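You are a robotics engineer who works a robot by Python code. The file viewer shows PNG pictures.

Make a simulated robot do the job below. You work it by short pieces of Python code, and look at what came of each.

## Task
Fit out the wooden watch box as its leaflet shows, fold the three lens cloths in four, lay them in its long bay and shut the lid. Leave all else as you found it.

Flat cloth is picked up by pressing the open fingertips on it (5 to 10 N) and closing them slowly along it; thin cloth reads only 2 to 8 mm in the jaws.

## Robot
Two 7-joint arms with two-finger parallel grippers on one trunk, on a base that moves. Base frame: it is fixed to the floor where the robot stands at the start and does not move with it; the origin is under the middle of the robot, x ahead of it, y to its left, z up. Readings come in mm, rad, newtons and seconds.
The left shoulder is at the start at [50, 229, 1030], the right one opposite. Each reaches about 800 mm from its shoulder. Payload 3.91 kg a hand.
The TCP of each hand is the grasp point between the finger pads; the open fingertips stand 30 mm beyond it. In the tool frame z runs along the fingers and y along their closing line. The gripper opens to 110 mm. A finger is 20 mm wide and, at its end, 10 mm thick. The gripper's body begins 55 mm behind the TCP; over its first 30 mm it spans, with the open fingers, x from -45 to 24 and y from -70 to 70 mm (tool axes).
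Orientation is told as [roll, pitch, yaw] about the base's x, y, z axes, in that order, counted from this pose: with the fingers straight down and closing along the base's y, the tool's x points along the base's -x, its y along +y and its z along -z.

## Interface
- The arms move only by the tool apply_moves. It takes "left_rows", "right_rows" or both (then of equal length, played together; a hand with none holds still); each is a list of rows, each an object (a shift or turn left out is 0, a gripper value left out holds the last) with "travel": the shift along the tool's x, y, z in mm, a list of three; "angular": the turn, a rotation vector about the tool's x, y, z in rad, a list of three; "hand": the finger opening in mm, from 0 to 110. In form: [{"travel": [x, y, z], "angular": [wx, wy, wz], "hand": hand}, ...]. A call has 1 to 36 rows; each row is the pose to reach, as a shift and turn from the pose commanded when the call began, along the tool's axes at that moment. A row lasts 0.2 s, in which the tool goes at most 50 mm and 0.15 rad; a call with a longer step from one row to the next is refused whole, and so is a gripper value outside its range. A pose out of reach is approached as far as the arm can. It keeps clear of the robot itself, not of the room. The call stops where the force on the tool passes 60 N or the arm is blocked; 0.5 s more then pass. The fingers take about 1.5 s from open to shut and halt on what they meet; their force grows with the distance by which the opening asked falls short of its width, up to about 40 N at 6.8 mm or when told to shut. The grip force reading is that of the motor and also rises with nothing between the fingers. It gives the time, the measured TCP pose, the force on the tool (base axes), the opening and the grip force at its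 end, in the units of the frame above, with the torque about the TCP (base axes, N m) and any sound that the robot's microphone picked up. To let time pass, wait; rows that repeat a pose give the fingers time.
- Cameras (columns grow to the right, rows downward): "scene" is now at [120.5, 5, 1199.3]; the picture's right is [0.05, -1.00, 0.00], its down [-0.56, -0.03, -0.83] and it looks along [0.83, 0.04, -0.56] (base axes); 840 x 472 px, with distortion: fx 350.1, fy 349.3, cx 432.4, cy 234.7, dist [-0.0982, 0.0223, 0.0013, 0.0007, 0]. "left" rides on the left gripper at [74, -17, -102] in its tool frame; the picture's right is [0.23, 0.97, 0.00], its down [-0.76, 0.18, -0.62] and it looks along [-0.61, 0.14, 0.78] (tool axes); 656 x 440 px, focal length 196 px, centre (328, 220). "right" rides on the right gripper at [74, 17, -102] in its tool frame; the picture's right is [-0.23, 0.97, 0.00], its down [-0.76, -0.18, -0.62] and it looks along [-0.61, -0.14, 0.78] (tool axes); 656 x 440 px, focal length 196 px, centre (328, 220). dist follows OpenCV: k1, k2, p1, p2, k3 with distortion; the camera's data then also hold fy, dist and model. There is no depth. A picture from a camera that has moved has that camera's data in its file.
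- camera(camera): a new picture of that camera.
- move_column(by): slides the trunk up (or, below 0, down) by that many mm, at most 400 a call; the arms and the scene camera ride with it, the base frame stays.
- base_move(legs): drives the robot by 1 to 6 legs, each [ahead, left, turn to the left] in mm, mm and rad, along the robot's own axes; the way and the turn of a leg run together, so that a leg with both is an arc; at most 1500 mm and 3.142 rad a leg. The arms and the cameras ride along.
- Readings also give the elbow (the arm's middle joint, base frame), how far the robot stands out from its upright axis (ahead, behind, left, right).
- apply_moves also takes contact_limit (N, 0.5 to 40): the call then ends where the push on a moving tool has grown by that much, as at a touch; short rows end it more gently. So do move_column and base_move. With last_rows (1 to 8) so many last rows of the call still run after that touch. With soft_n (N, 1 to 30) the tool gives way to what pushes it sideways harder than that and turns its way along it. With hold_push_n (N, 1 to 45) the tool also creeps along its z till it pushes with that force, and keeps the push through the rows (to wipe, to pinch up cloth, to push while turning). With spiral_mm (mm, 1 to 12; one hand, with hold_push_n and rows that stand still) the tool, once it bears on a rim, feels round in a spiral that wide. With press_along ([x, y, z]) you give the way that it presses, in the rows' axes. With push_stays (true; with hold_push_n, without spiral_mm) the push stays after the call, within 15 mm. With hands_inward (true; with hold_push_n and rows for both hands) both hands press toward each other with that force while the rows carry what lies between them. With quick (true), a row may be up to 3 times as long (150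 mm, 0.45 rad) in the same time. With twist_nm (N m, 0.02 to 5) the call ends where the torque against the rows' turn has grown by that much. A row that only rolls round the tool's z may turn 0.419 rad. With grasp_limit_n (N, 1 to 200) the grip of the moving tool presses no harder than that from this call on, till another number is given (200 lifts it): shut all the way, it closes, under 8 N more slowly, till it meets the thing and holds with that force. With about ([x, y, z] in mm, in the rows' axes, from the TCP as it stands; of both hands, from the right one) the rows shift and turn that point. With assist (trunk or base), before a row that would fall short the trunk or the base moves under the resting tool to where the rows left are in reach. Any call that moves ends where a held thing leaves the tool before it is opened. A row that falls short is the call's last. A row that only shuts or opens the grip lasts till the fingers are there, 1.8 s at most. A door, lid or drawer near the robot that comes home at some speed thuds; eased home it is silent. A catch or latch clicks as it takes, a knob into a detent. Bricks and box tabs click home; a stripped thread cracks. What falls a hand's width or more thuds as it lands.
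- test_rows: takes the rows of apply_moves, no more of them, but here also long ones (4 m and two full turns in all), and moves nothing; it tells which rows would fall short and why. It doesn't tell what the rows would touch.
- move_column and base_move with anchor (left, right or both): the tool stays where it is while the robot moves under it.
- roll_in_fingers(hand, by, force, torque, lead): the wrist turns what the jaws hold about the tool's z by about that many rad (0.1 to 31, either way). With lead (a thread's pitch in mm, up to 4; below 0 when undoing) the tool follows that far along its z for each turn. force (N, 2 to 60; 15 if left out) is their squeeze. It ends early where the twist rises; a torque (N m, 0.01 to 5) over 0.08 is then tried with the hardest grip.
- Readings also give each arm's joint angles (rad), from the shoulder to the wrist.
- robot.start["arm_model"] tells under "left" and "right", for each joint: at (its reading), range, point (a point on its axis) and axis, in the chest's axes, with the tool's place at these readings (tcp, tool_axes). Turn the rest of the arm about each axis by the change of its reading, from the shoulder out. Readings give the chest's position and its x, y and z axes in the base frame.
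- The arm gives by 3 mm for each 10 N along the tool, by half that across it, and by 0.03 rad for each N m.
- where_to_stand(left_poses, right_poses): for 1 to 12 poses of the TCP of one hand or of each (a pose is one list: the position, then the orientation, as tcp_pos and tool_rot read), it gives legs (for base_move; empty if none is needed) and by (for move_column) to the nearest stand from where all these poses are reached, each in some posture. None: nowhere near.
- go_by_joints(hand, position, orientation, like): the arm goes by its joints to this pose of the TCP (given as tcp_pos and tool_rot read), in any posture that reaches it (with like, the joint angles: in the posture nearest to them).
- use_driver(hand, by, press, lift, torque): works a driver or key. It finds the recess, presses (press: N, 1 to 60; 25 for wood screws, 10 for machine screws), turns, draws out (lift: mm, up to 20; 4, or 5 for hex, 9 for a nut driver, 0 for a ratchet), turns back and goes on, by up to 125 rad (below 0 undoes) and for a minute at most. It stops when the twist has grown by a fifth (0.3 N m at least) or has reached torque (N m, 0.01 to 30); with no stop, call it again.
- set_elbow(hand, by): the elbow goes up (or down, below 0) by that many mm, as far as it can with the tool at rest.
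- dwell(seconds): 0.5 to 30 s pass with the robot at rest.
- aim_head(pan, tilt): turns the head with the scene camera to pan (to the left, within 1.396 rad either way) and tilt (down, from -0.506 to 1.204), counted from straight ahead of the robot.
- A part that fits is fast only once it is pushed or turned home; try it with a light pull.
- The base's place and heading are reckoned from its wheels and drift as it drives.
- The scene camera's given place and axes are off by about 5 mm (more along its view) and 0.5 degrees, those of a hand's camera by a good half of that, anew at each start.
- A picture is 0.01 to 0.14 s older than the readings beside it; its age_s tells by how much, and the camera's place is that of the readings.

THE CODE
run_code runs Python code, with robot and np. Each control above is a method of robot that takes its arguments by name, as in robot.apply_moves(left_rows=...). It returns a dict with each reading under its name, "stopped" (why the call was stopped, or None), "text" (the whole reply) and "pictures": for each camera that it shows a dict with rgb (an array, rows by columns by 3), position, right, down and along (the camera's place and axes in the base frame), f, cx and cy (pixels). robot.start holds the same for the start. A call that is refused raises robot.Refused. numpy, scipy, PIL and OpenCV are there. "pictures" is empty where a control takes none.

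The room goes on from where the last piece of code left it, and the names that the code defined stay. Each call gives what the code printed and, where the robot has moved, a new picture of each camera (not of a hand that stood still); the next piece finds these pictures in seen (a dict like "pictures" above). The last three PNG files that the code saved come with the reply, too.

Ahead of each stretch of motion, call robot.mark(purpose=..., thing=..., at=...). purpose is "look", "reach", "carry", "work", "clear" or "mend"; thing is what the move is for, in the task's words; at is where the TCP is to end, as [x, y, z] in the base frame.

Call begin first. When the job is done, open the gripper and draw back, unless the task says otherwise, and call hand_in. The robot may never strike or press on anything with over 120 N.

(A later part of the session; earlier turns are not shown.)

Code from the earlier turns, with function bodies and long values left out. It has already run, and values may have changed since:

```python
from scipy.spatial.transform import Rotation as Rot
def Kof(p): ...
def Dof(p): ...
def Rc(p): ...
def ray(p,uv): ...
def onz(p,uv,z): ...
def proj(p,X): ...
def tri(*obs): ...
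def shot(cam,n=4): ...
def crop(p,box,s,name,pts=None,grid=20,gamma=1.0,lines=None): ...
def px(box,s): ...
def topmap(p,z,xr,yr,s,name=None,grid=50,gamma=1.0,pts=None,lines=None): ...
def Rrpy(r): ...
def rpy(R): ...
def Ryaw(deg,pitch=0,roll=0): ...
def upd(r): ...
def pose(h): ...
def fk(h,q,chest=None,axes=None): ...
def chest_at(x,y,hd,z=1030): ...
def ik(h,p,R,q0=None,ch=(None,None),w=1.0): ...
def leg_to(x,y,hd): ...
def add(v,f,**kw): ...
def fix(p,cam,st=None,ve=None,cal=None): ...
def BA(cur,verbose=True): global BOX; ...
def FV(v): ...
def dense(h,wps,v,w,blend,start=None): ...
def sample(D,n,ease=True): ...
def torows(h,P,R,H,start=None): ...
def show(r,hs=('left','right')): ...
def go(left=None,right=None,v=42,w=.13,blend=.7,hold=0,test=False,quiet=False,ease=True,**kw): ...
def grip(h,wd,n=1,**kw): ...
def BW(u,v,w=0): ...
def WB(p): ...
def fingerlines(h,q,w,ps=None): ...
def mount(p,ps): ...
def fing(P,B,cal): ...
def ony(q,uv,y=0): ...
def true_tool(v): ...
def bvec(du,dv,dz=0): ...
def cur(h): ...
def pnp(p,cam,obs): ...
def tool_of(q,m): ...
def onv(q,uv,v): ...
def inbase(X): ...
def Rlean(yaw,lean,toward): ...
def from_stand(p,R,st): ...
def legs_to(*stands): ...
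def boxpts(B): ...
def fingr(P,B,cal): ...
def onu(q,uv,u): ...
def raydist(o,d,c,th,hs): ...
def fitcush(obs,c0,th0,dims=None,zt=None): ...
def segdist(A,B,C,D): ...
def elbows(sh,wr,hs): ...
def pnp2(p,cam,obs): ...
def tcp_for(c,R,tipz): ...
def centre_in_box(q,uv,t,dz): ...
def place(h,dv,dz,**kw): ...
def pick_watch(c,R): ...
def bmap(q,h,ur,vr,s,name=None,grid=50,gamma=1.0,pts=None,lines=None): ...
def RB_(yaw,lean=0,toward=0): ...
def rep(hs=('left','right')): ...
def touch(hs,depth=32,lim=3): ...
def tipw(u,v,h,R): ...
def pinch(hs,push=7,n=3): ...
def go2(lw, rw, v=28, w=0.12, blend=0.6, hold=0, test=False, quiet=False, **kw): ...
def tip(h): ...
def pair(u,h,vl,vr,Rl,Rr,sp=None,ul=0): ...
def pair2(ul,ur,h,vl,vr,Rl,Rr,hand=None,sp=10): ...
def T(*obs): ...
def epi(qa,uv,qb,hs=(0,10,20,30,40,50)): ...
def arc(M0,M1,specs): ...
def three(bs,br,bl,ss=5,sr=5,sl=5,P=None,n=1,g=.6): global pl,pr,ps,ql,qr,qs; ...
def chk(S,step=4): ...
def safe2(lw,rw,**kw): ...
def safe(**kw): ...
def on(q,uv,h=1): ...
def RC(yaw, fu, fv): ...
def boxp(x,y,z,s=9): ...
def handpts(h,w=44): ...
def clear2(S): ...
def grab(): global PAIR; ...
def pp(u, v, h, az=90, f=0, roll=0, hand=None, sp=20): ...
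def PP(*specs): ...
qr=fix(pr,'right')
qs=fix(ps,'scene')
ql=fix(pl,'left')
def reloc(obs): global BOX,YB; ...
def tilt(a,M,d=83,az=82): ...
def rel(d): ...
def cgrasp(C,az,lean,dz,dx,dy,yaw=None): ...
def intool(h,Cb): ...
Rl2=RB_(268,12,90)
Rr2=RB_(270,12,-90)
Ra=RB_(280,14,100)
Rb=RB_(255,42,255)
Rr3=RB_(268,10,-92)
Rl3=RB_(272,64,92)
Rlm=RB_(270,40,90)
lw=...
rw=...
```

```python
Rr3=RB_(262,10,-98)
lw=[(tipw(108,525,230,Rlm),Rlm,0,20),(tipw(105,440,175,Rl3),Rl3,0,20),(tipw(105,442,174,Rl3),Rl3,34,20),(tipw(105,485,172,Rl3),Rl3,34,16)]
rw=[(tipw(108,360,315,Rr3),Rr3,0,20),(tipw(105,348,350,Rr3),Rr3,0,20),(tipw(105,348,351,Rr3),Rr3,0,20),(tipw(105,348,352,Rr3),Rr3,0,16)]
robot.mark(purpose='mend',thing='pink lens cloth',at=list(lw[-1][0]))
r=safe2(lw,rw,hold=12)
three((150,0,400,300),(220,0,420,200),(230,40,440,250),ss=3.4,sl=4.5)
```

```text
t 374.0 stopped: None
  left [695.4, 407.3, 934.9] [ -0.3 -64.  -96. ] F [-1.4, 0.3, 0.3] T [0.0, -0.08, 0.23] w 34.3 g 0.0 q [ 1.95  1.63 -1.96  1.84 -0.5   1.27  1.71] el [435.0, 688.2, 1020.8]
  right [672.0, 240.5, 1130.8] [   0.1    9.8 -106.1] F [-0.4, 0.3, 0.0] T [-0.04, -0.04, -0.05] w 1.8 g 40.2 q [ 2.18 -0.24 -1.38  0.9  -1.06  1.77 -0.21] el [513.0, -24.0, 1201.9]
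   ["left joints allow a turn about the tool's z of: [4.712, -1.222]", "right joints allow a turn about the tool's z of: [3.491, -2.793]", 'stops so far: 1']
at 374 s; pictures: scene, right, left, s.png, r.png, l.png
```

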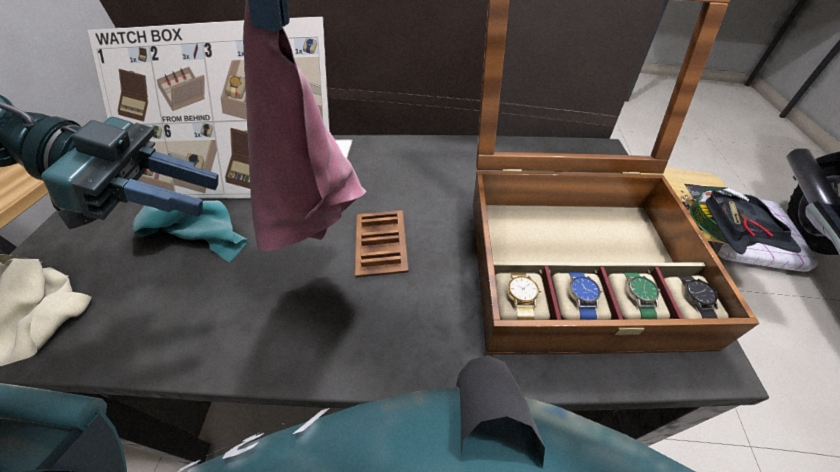

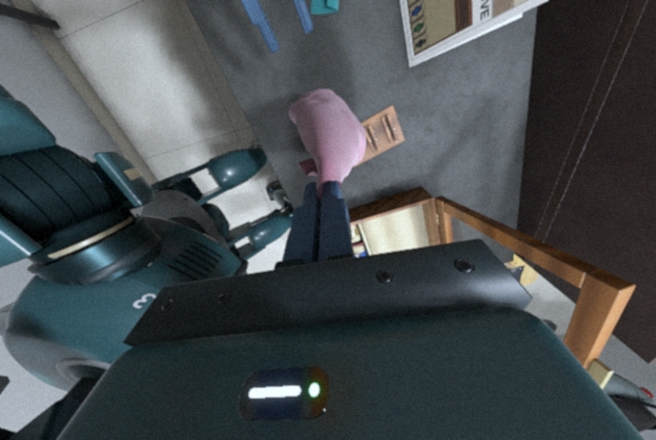

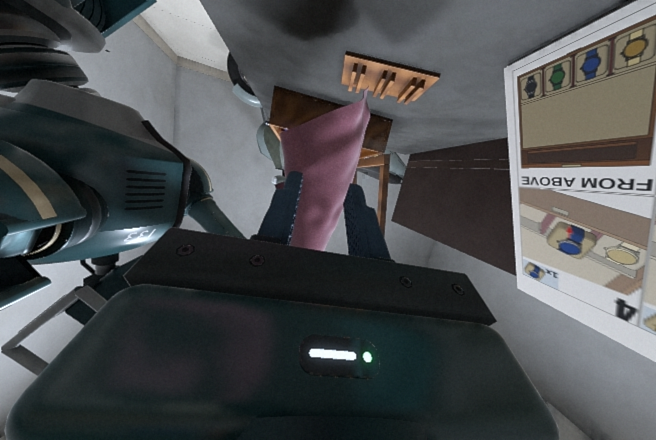

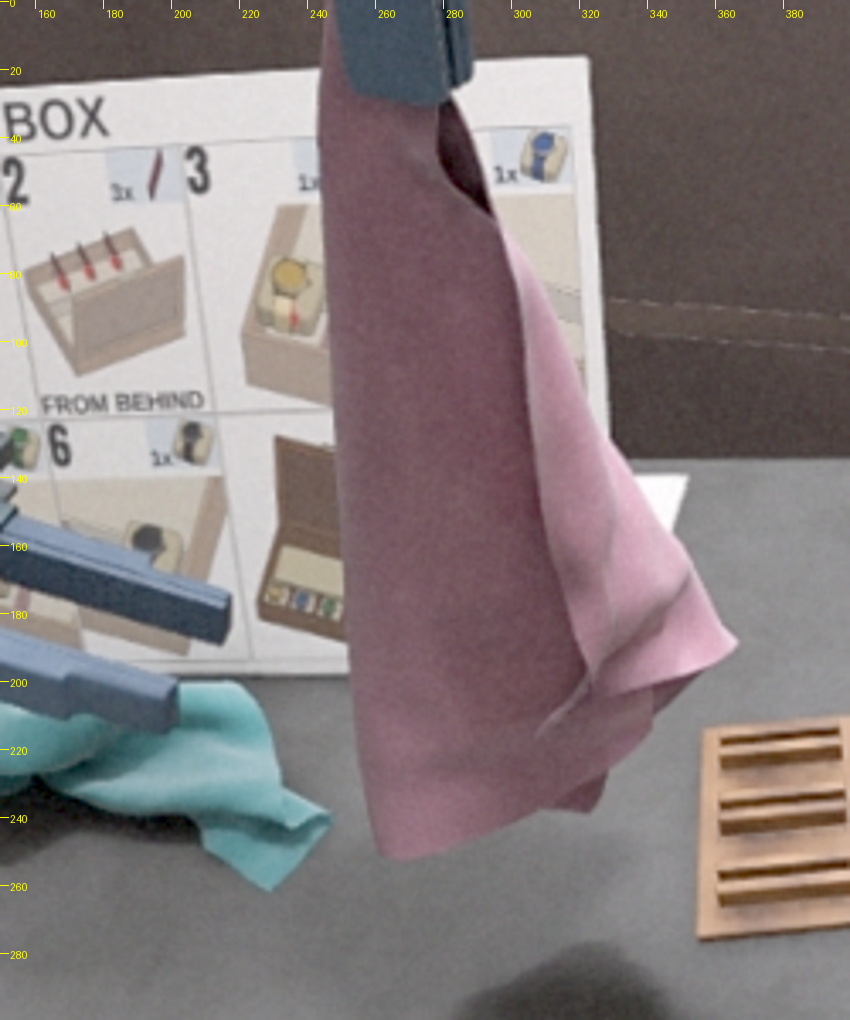

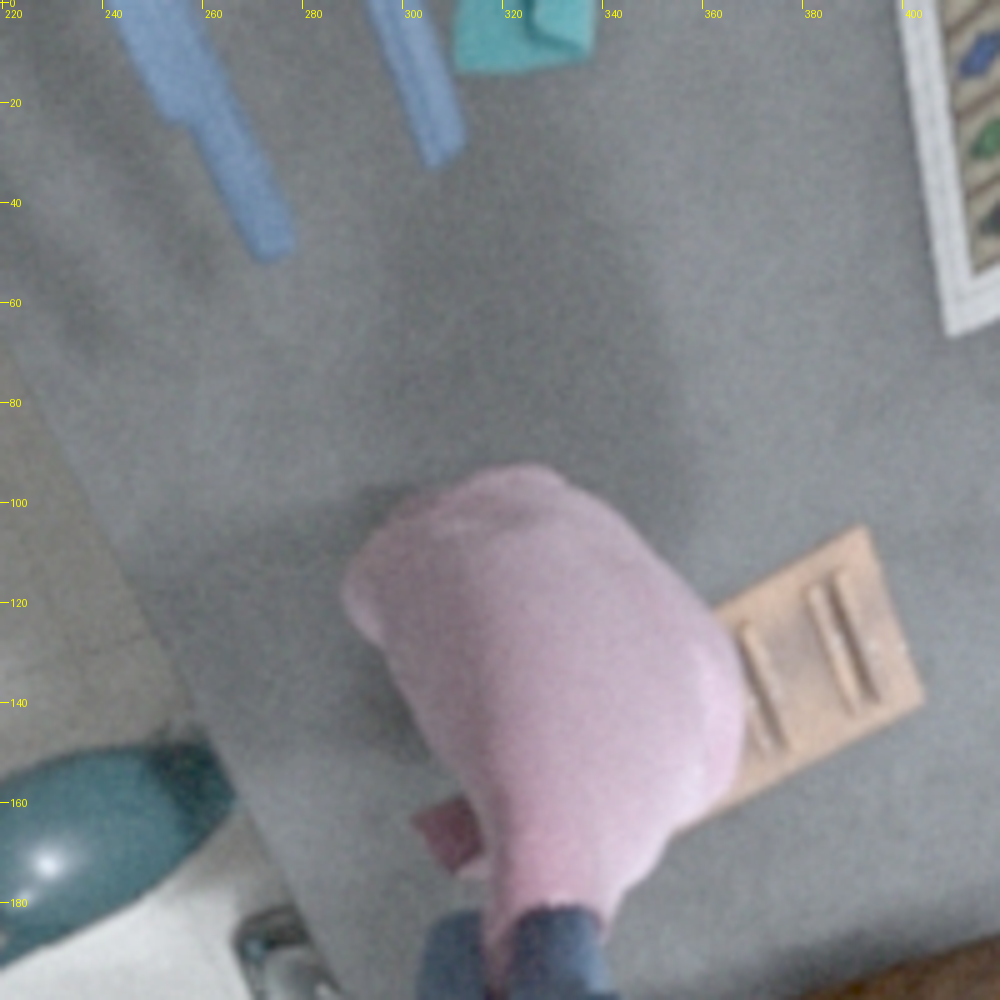

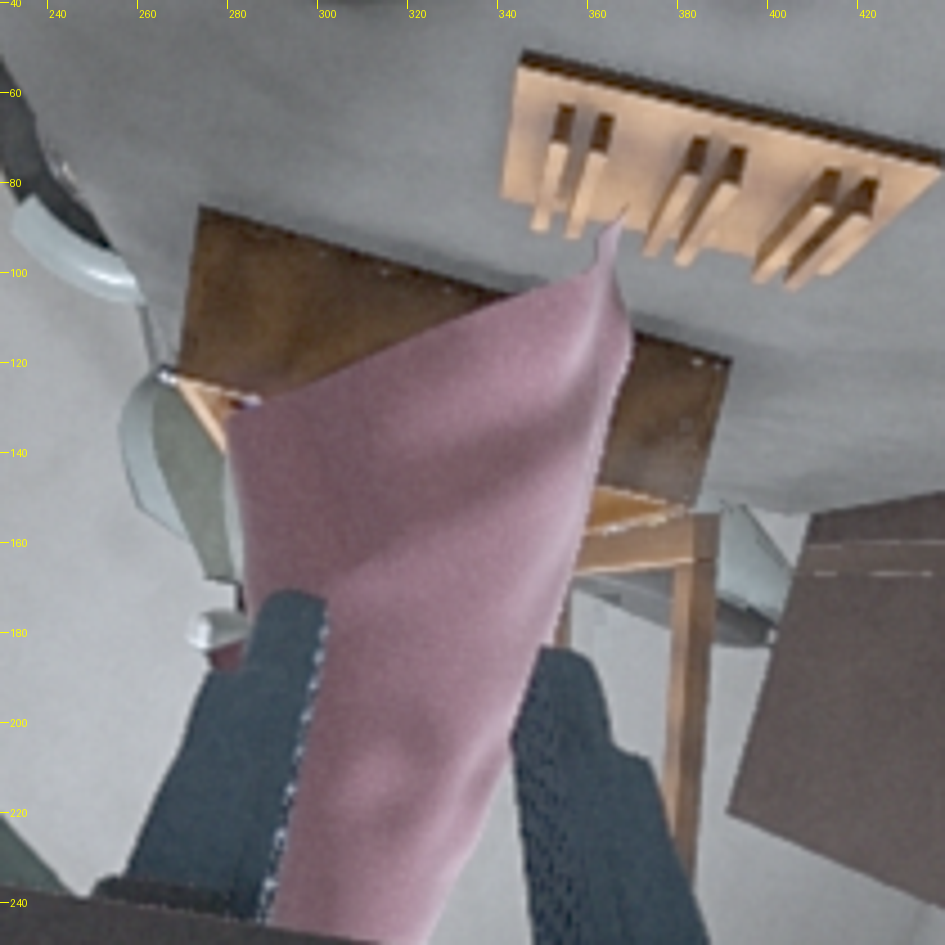

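```python
three((270,140,380,255),(290,140,340,190),(255,110,335,210),ss=9,sr=12,sl=8,n=6,g=.8)
for s in [(308,217),(340,213),(323,201),(366,189),(262,251),(325,238)]:
    for l in [(276,185),(279,189),(281,132),(368,86)]:
        X,e=T((qs,s),(ql,l))
        if e[0]<4: print('l',s,l,X,e)
    for l in [(302,164),(310,174),(288,118)]:
        X,e=T((qs,s),(qr,l))
        if e[0]<4: print('r',s,l,X,e)
```

```text
l (308, 217) (276, 185) [ 55.4 348.6 187.9] [0.6 0.6]
r (308, 217) (302, 164) [ 57.2 347.5 186.3] [2.1 2.1]
l (340, 213) (276, 185) [ 53.5 315.3 192.3] [1.7 1.7]
l (340, 213) (279, 189) [ 56.3 315.4 194.9] [2.1 2.1]
r (340, 213) (310, 174) [ 64.2 322.9 182.1] [3.7 3.7]
l (323, 201) (279, 189) [ 61.8 332.6 197.4] [3.8 3.8]
r (323, 201) (310, 174) [ 65.8 331.5 199.8] [1.6 1.6]
l (262, 251) (281, 132) [ 59.6 419.3 129.1] [1.1 1.1]
r (262, 251) (288, 118) [ 54.5 413.9 134.6] [1.7 1.7]
l (325, 238) (368, 86) [146.  383.6  51.7] [0.3 0.3]
r (325, 238) (302, 164) [ 52.4 339.6 158.2] [1.9 1.9]
at 377 s; pictures: s.png, r.png, l.png
```

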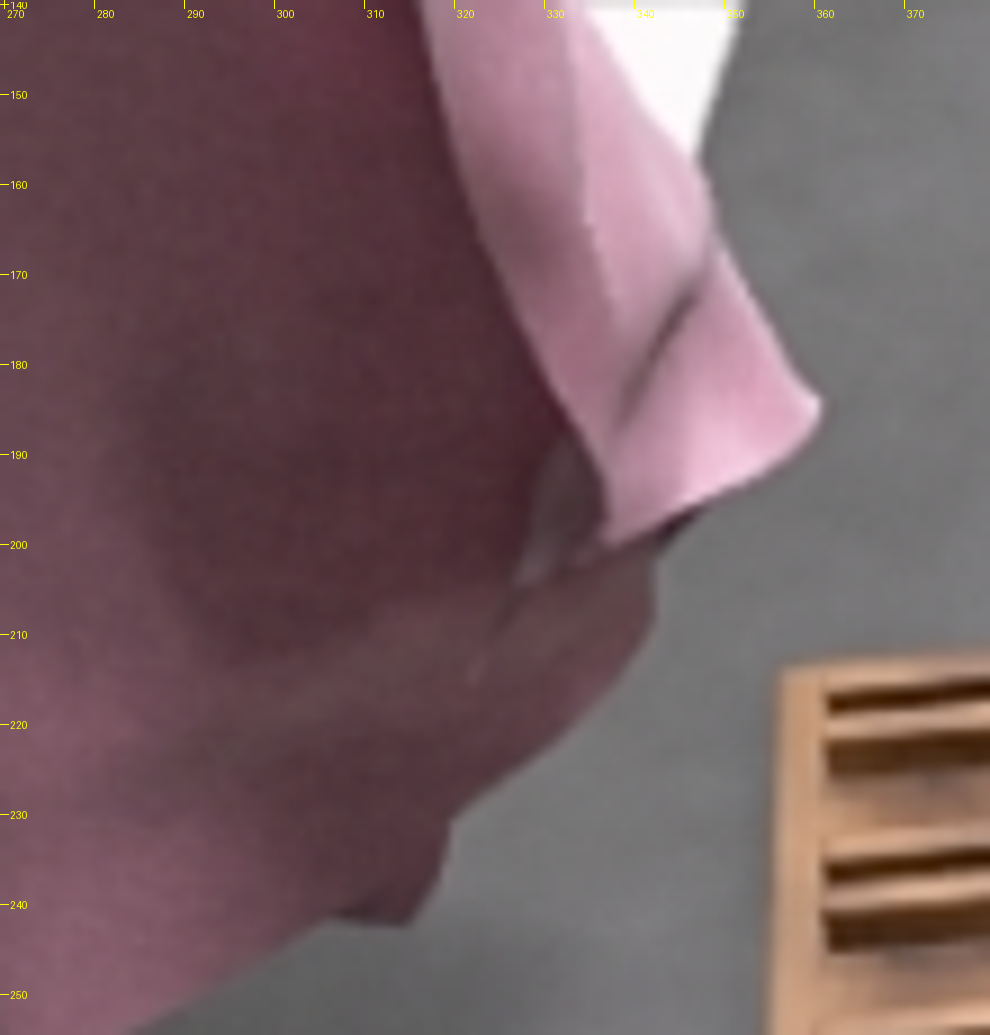

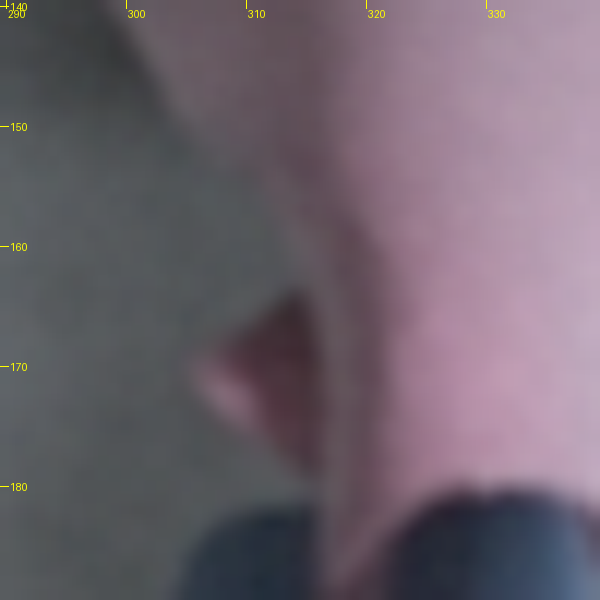

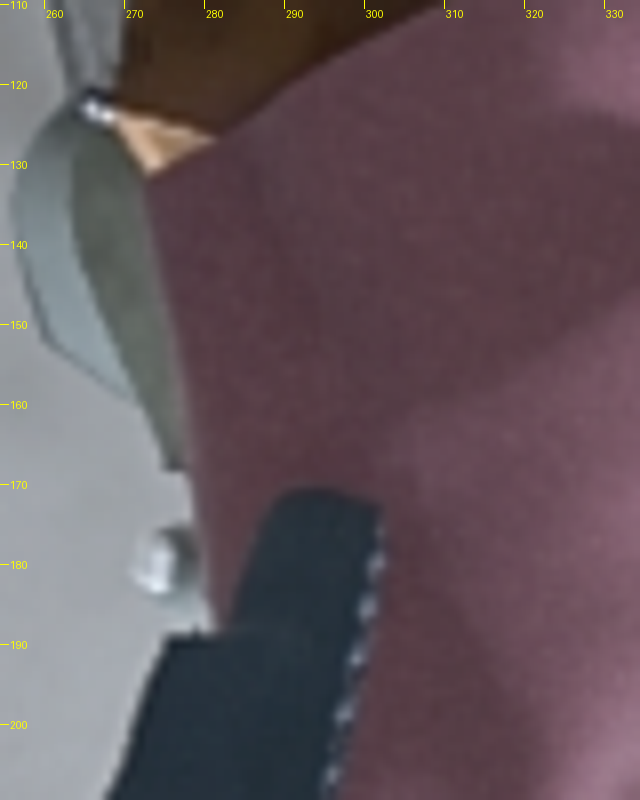

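```python
seqR=[(310,20,268),(0,32,265),(45,42,262),(80,50,260)]
rw=[(tipw(105,348,h,RB_(*s)),RB_(*s),0,20) for s,h in zip(seqR,(350,349,348,347))]
S=go(right=rw,w=.14,test=True);chk(S)
```

```text
25 rows; every row is in reach
right 0 [105. 348. 352.] [ 2.17 -0.23 -1.37  0.93 -1.07  1.75 -0.27] 0.0 [-13.  53. 451.]
right 4 [105. 348. 350.] [ 2.09 -0.14 -1.29  1.07 -1.13  1.67 -0.74] 0.0 [  3.  26. 436.]
right 8 [106. 348. 349.] [ 2.01 -0.07 -1.21  1.2  -1.19  1.6  -1.21] 0.0 [ 15.   2. 418.]
right 12 [105. 348. 349.] [ 1.92  0.   -1.14  1.33 -1.26  1.51 -1.69] 0.0 [ 27. -21. 393.]
right 16 [106. 348. 348.] [ 1.84  0.06 -1.09  1.46 -1.34  1.42 -2.16] 0.0 [ 33. -40. 371.]
right 20 [105. 348. 348.] [ 1.76  0.11 -1.04  1.57 -1.41  1.34 -2.65] 0.0 [ 38. -57. 347.]
right 24 [105. 348. 347.] [ 1.63  0.11 -0.93  1.68 -1.57  1.34 -2.98] 7.6 [ 44. -57. 308.]
right -1 [105. 348. 347.] [ 1.62  0.11 -0.93  1.68 -1.57  1.34 -2.98] 7.6 [ 44. -57. 308.]
at 377 s; pictures: scene
```

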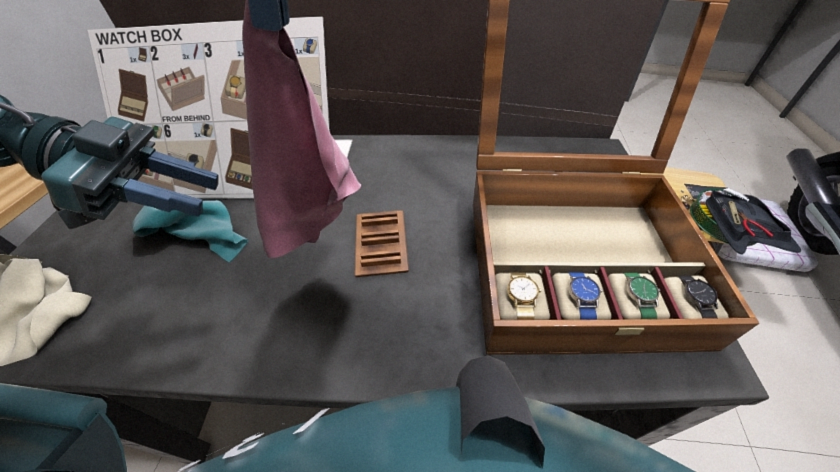

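```python
seqR=[(310,22,268),(0,36,262),(40,48,256),(68,58,250)]
rw=[(tipw(105,348,h,RB_(*s)),RB_(*s),0,20) for s,h in zip(seqR,(350,349,348,347))]
robot.mark(purpose='mend',thing='pink lens cloth',at=list(rw[-1][0]))
r=safe(right=rw,w=.14,hold=12)
three((150,0,420,300),(180,20,440,250),(230,40,440,250),ss=3.4,sr=4,sl=4.5)
```

```text
t 384.5 stopped: None
  right [660.9, 223.0, 1112.2] [  3.3 -57.9  57.9] F [0.1, 0.9, -0.9] T [0.12, -0.08, -0.04] w 1.8 g 40.1 q [ 1.7   0.24 -1.08  1.84 -1.67  1.08 -2.71] el [538.9, -183.1, 1075.8]
   ["right joints allow a turn about the tool's z of: [5.934, -0.175]", 'stops so far: 1']
at 385 s; pictures: scene, right, s.png, r.png, l.png
```

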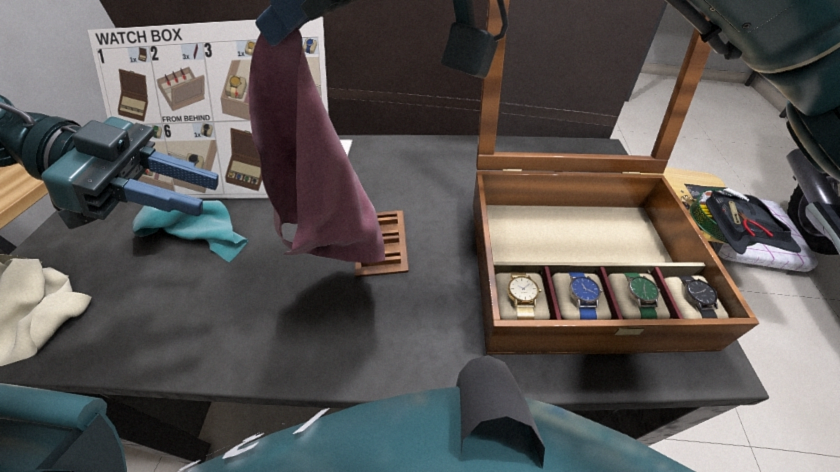

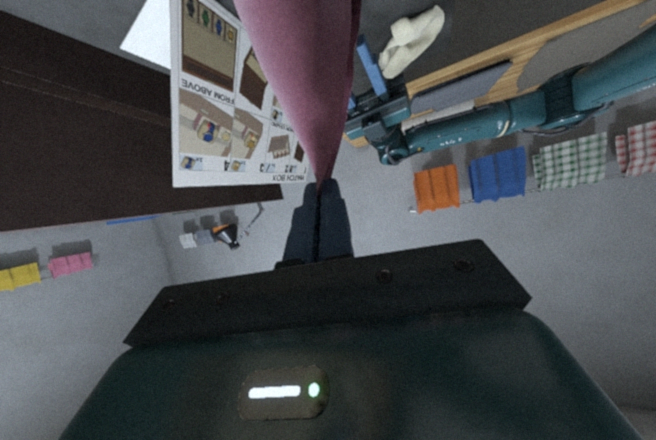

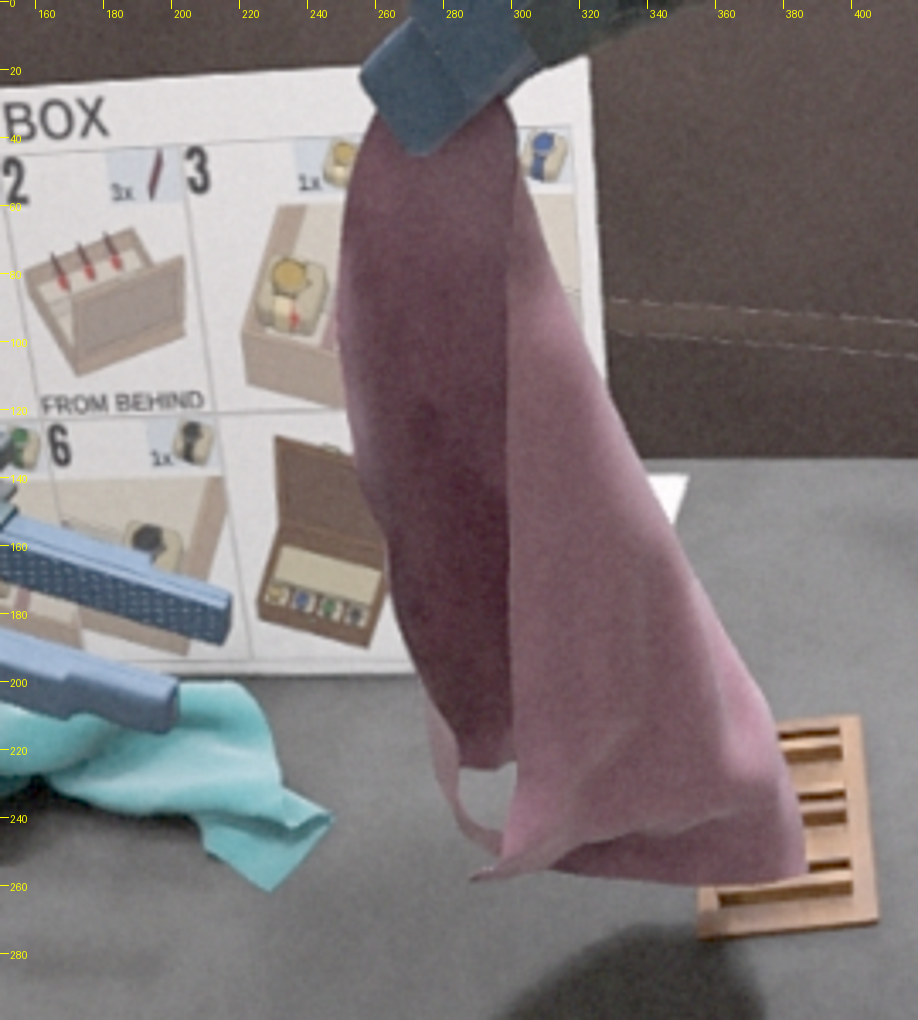

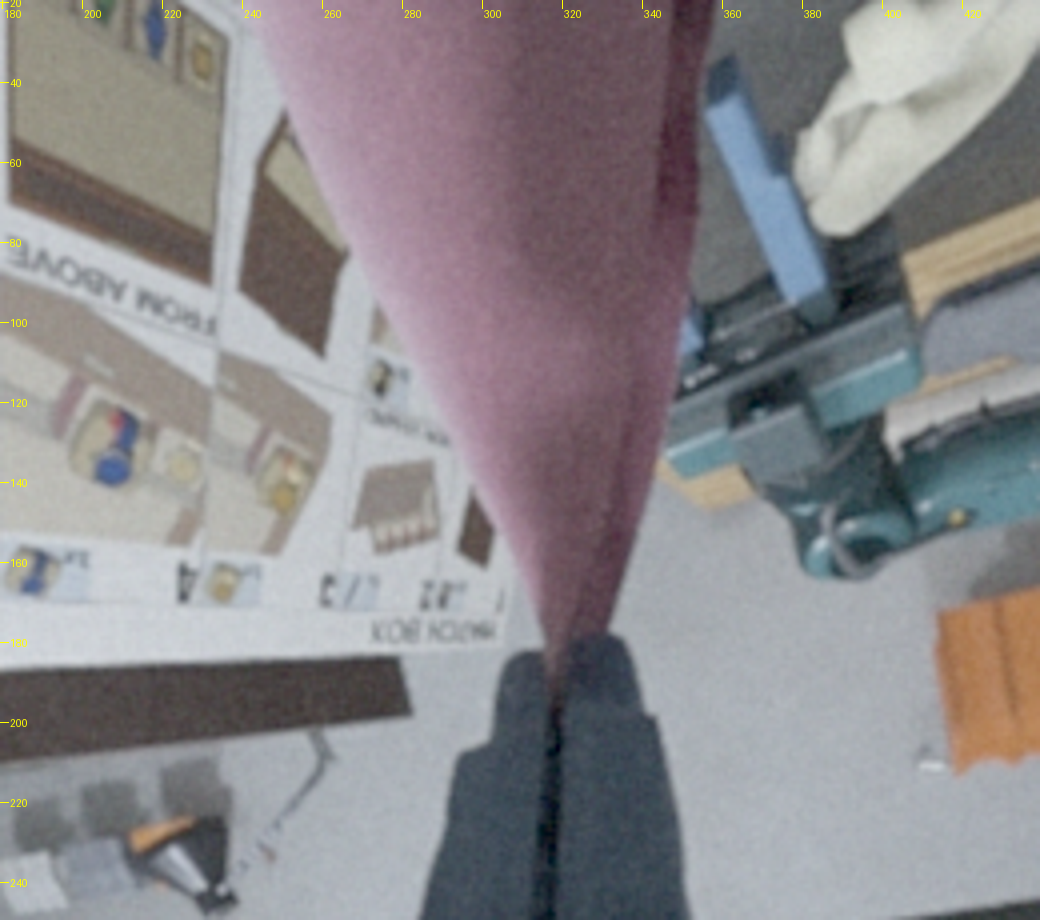

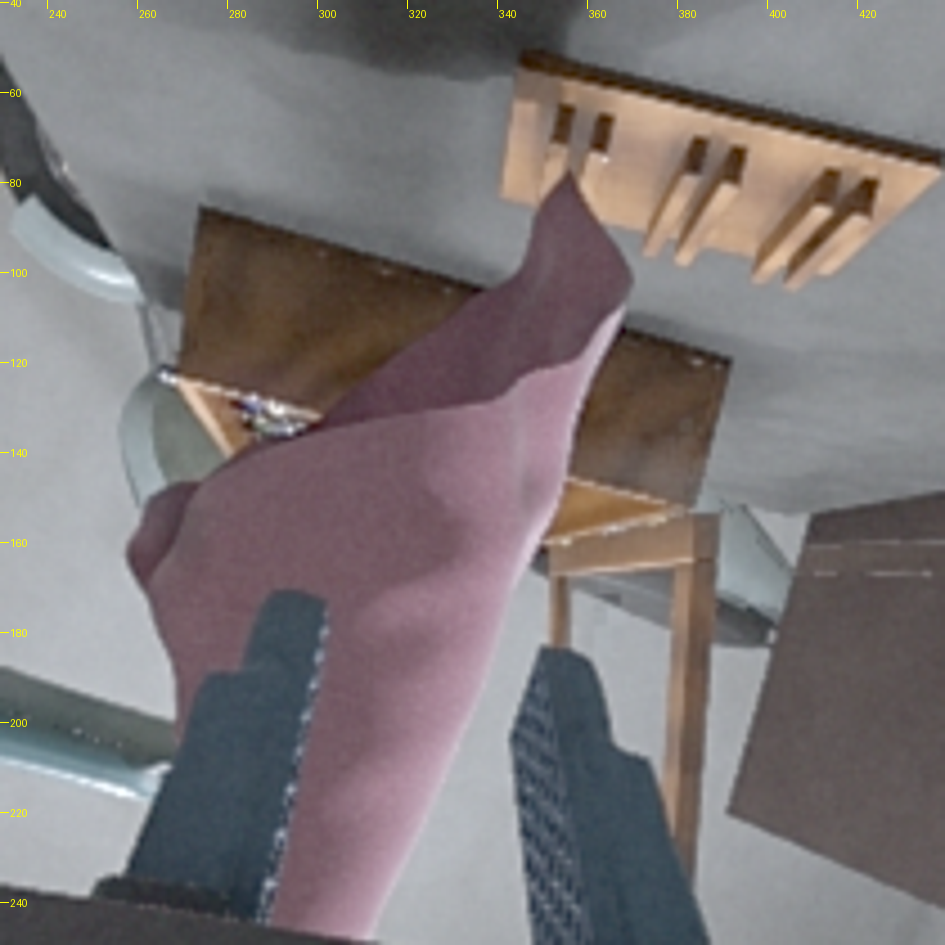

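```python
for i in range(2):
    three((265,195,365,275),None,(240,120,320,215),ss=10,sl=9,n=3,g=.7)
for s in [(288,258),(297,248),(298,240),(310,252),(385,256),(284,237)]:
    for l in [(258,162),(262,170),(270,148),(278,143),(263,150),(267,190)]:
        X,e=T((qs,s),(ql,l))
        if e[0]<3: print('l',s,l,X,e)
```

```text
l (288, 258) (263, 150) [ 36.6 376.  147. ] [1.3 1.3]
l (297, 248) (258, 162) [ 32.3 360.9 163.8] [1.9 1.9]
l (297, 248) (270, 148) [ 46.9 370.8 144.8] [2.8 2.8]
l (297, 248) (278, 143) [ 55.1 375.2 136.7] [1.6 1.6]
l (298, 240) (262, 170) [ 37.1 358.4 172.2] [0.8 0.8]
l (310, 252) (258, 162) [ 28.8 346.7 163.3] [1.2 1.2]
l (310, 252) (270, 148) [ 44.  356.1 143.2] [2. 2.]
l (310, 252) (278, 143) [ 52.5 360.3 134.5] [0.8 0.8]
l (385, 256) (262, 170) [ 19.6 269.9 173.5] [0.9 0.9]
l (284, 237) (262, 170) [ 40.3 373.8 172.1] [1.3 1.3]
at 389 s; pictures: s.png, l.png
```

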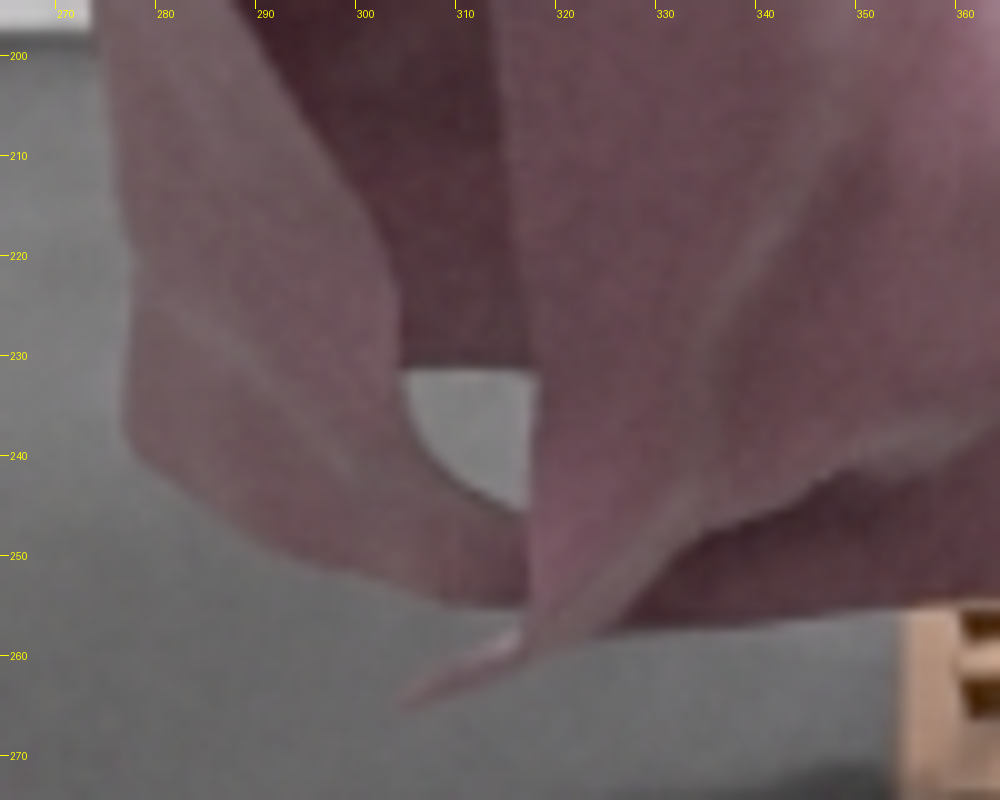

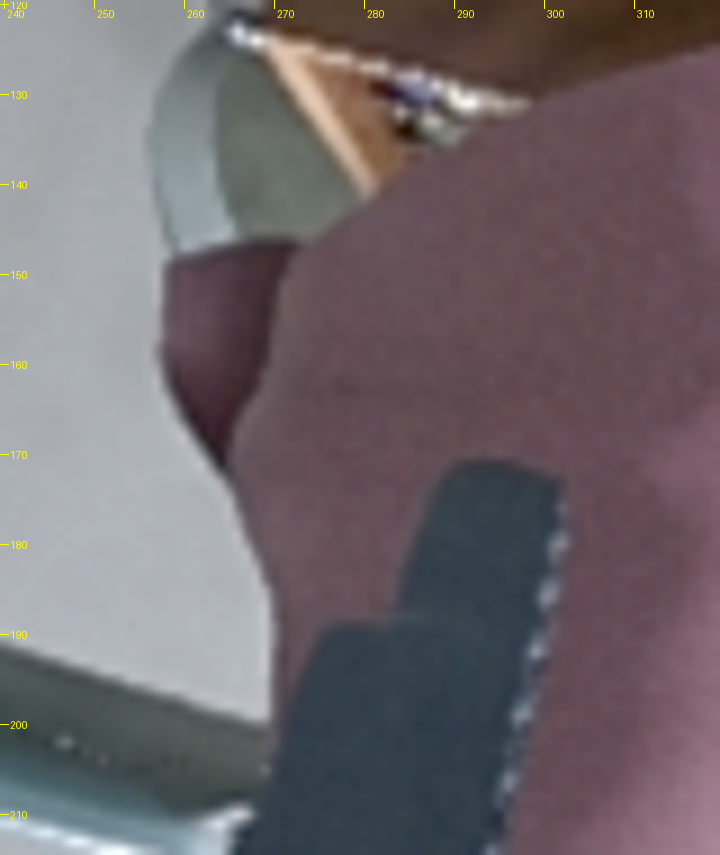

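```python
three((265,195,365,275),None,(240,120,320,215),ss=10,sl=9,n=3,g=.7)
rep()
```

```text
left box [104.1 510.9 186. ] yaw 272.1 w 34.3 F [-0.8, 0.0, 0.2] el [-194.  752.  272.]
right box [ 96.2 323.5 363.3] yaw 66.1 w 1.8 F [0.1, 0.9, -0.9] el [ 33. -96. 327.]
at 389 s; pictures: s.png, l.png
```

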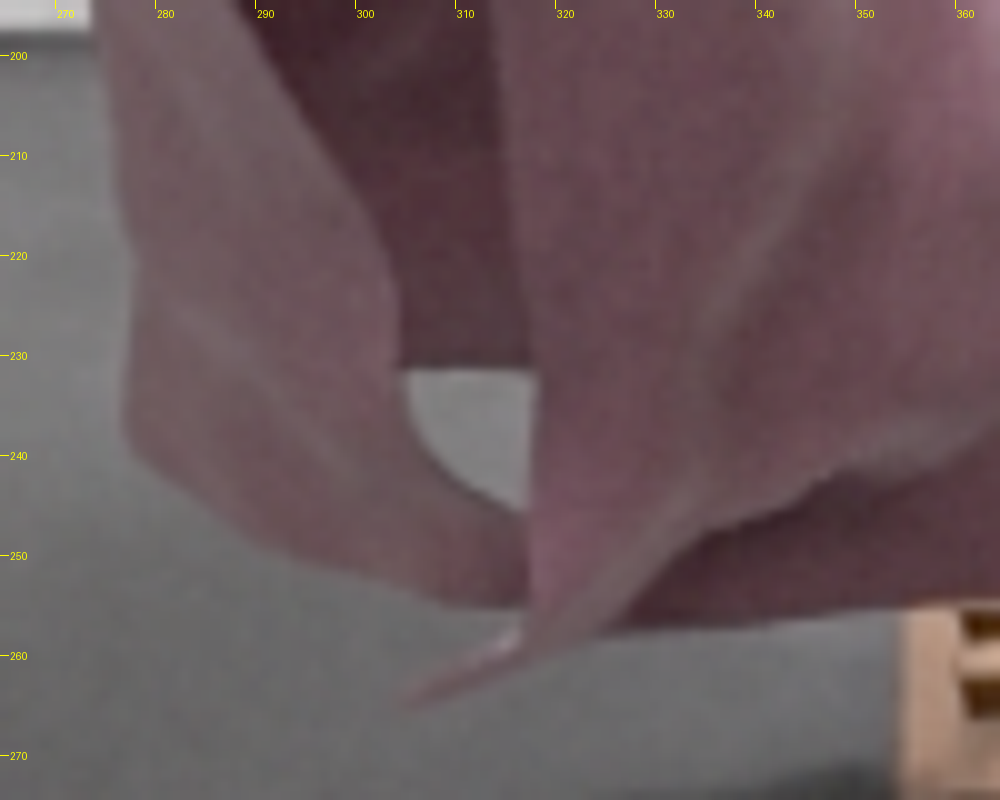

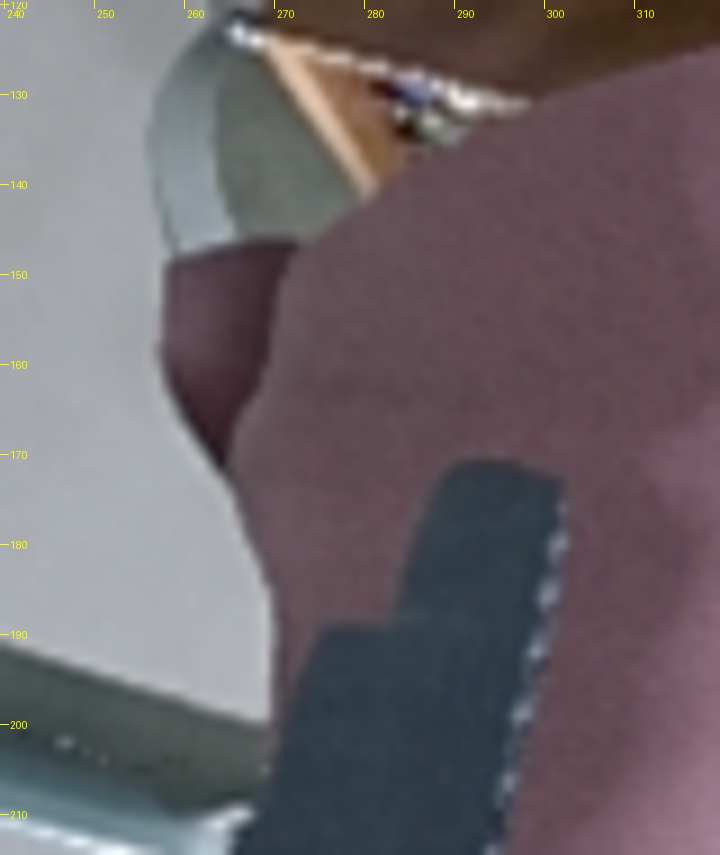

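```python
for s,l in [((304,265),(258.5,149)),((317,258),(257.5,160)),((317,245),(264,171)),((317.5,250),(262,168)),((326,257),(271,147)),((322,259),(266,147)),((305,235),(265,170)),((304,222),(269,185)),((310,255),(272,148))]:
    print(s,l,T((qs,s),(ql,l)))
print(WB(qs['position']),WB(ql['position']))
```

```text
(304, 265) (258.5, 149) (array([ 27.9, 356.9, 146.1]), array([0.7, 0.7]))
(317, 258) (257.5, 160) (array([ 25.4, 339.4, 160.1]), array([0.1, 0.1]))
(317, 245) (264, 171) (array([ 34.3, 338.2, 172. ]), array([1.7, 1.7]))
(317.5, 250) (262, 168) (array([ 30.9, 337.7, 168.5]), array([1.7, 1.7]))
(326, 257) (271, 147) (array([ 41.5, 338.9, 139.6]), array([1., 1.]))
(322, 259) (266, 147) (array([ 36.2, 341.7, 141.8]), array([1.8, 1.8]))
(305, 235) (265, 170) (array([ 41.2, 352.5, 172.6]), array([2.5, 2.5]))
(304, 222) (269, 185) (array([ 46.5, 349.7, 189.8]), array([0.4, 0.4]))
(310, 255) (272, 148) (array([ 44.4, 356.2, 141.2]), array([0.4, 0.4]))
[-182.68   222.119  428.304] [ 86.705 634.781 164.551]
at 389 s; pictures: none, as the robot has not moved
```

```python
def cgraspL(C,az,lean,dz,dx,dy,roll=0):
    R=RB_(az+180,lean,az)@Rot.from_rotvec([0,0,np.radians(roll)]).as_matrix()
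    t=BW(*C)+R[:,2]*dz+R[:,0]*dx+R[:,1]*dy
    return t-30*R[:,2],R
A0=np.array([28,357,146.])
p,R=cgraspL(A0,105,57,-25,-9,0);print(WB(p+30*R[:,2]),WB(BW(0,0,0)+R[:,1]),WB(BW(0,0,0)+R[:,0]))
p2,_=cgraspL(A0,105,57,18,-9,-3);p,_=cgraspL(A0,105,57,-22,-9,-3)
S=go(left=[(tipw(45,440,178,RB_(280,60,100)),RB_(280,60,100),30,22),(p,R,28,14),(p2,R,28,10)],test=True);chk(S);print(clear2({'left':S['left'],'right':tuple(np.repeat(np.array([x]),len(S['left'][0]),0) for x in (*cur('right'),0))}))
```

```text
[ 23.842 372.518 167.164] [0.966 0.259 0.   ] [-0.141  0.526 -0.839]
15 rows; left hand would fall short: row 11, 12, 13, 14, 15 (row 11: joint 4 at its end (1 is at the shoulder); short by 9.0 mm and 0.0 rad; the last pose is in reach with the trunk moved by 50.0 mm; with assist the robot looks for a place from which the rows are in reach)
left 0 [ 96. 478. 173.] [ 1.95  1.67 -1.95  1.9  -0.53  1.24  1.76] 0.0 [-205.  752.  268.]
left 4 [ 43. 430. 176.] [ 1.93  1.86 -1.84  2.29 -0.74  1.05  2.1 ] 0.0 [-260.  749.  250.]
left 8 [ 26. 382. 168.] [ 1.89  1.82 -1.82  2.48 -0.92  0.86  2.35] 0.0 [-251.  751.  256.]
left 12 [ 28. 346. 150.] [ 1.86  1.68 -1.9   2.49 -1.03  0.71  2.45] 9.3 [-209.  752.  269.]
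left -1 [ 30. 337. 144.] [ 1.87  1.63 -1.94  2.49 -1.08  0.66  2.48] 9.7 [-196.  752.  272.]
[201, 193, 182, 172, 163, 154, 145, 138, 131, 125, 123, 122, 122, 122, 122]
at 389 s; pictures: scene
```

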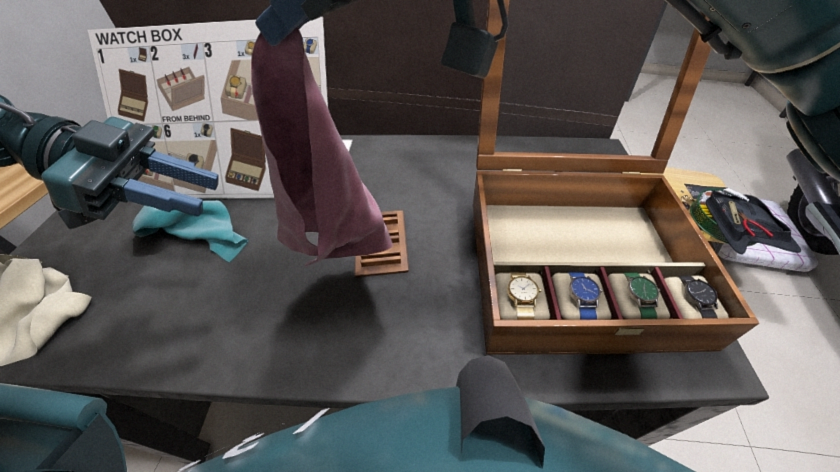

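```python
A0=np.array([55,377,146.])
p,R=cgraspL(A0,105,57,-24,-9,-3);p2,_=cgraspL(A0,105,57,18,-9,-3)
pr0,Rr0=cur('right')
S=go(left=[(p,R,28,14),(p2,R,28,10)],test=True)
robot.mark(purpose='mend',thing='pink lens cloth',at=list(p))
r=safe2([(p,R,28,11)],[(pr0+bvec(27,20,0),Rr0,0,11)],hold=8)
three((250,190,350,280),None,(270,120,380,230),ss=9,sl=8,n=1,g=.7)
```

```text
14 rows; every row is in reach
t 393.3 stopped: None
  left [620.1, 320.9, 932.4] [ -0.1 -57.1 -83.1] F [-1.0, 0.3, 0.1] T [-0.03, -0.06, 0.15] w 28.6 g 0.0 q [ 1.87  1.77 -1.81  2.4  -0.91  0.86  2.33] el [393.0, 694.0, 1011.1]
  right [690.8, 238.9, 1111.9] [  3.3 -57.9  57.9] F [0.1, 0.5, -0.7] T [0.13, -0.07, -0.03] w 1.8 g 39.8 q [ 1.7   0.17 -1.1   1.71 -1.66  1.06 -2.79] el [547.9, -161.9, 1076.1]
   ["left joints allow a turn about the tool's z of: [5.411, -0.698]", "right joints allow a turn about the tool's z of: [5.934, -0.175]", 'stops so far: 1']
at 394 s; pictures: scene, right, left, s.png, l.png
```

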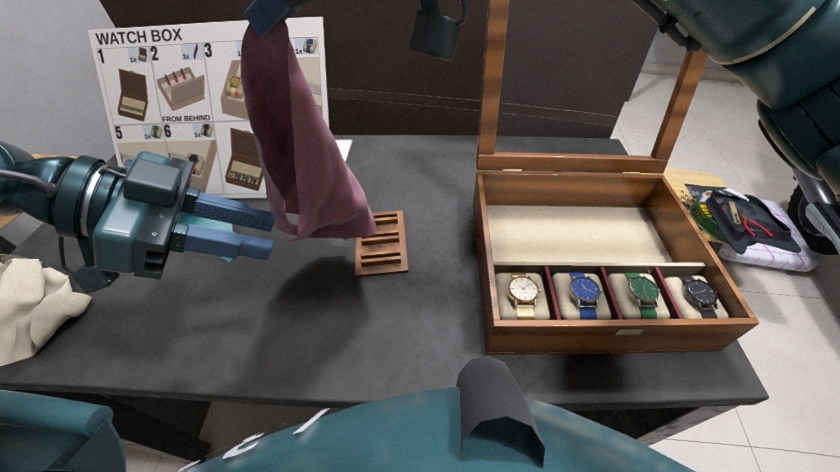

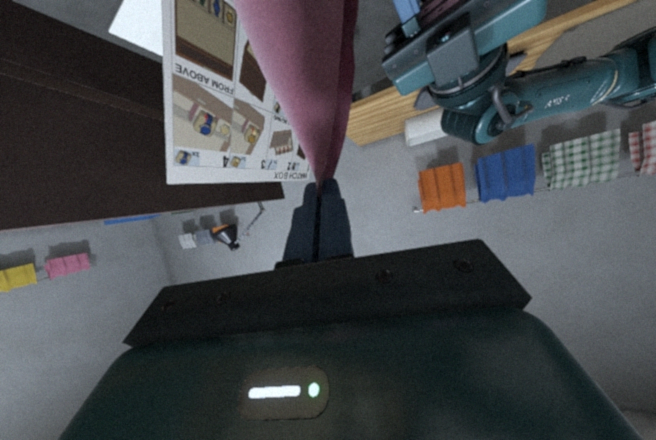

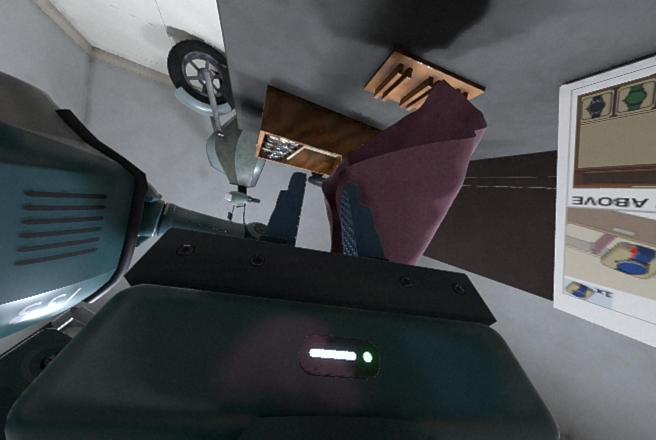

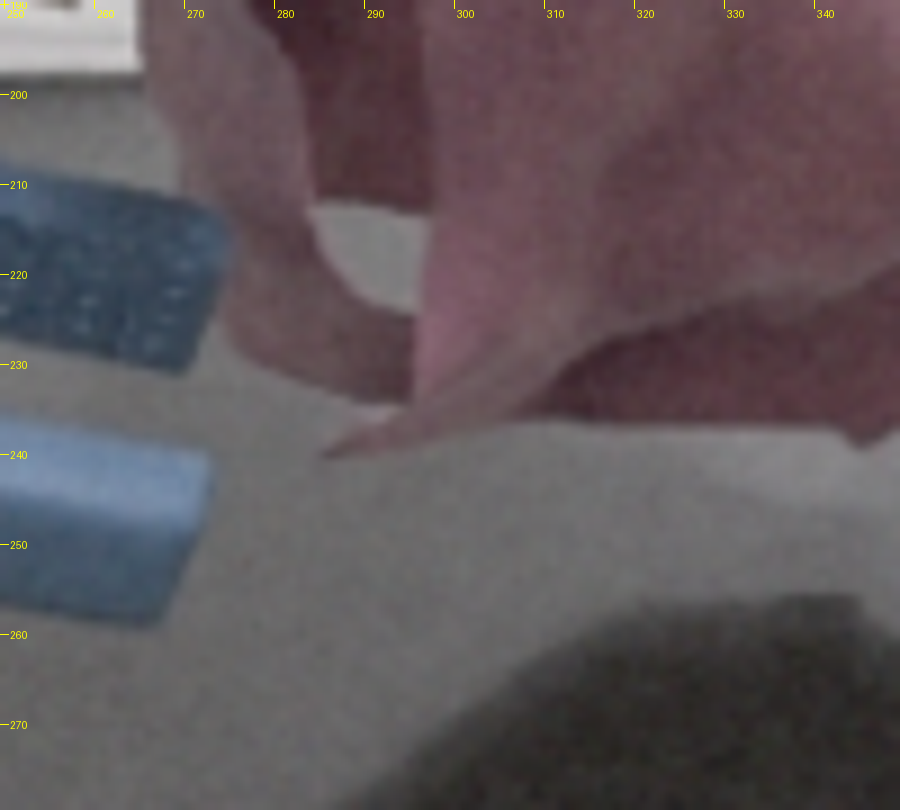

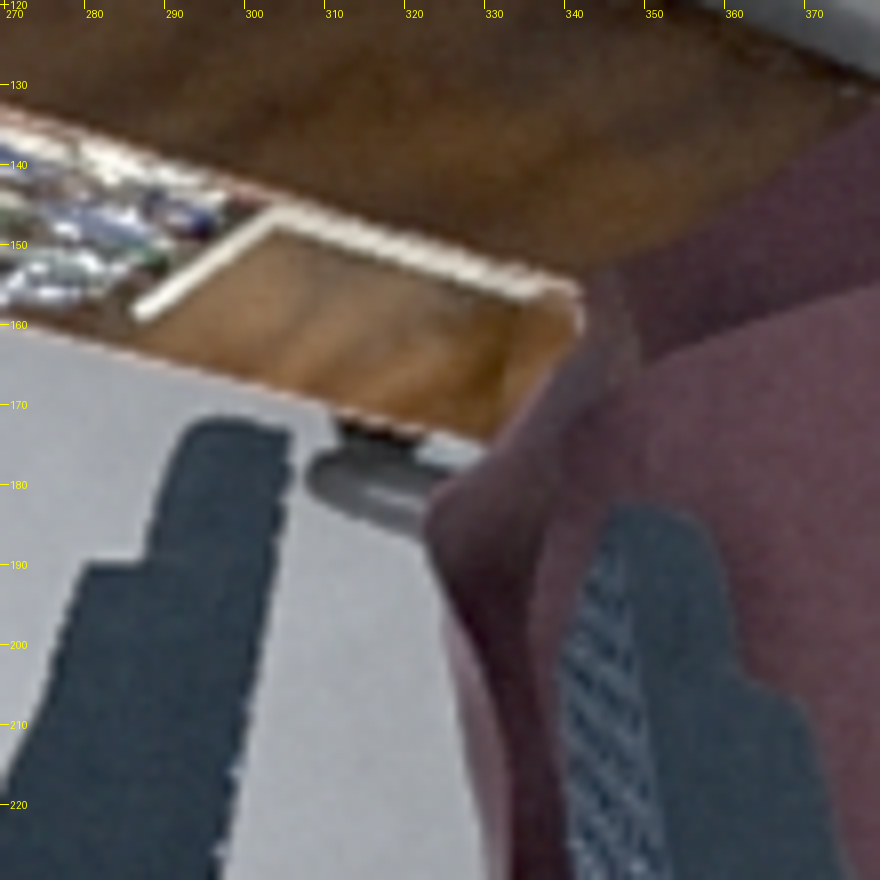

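```python
three((260,195,330,255),None,(305,145,365,225),ss=13,sl=12,n=6,g=.6,P=BW(*A0))
print(proj(ql,BW(*A0)),proj(qs,BW(*A0)))
```

```text
[[329.55  164.469]] [[292.567 243.957]]
at 394 s; pictures: s.png, l.png
```

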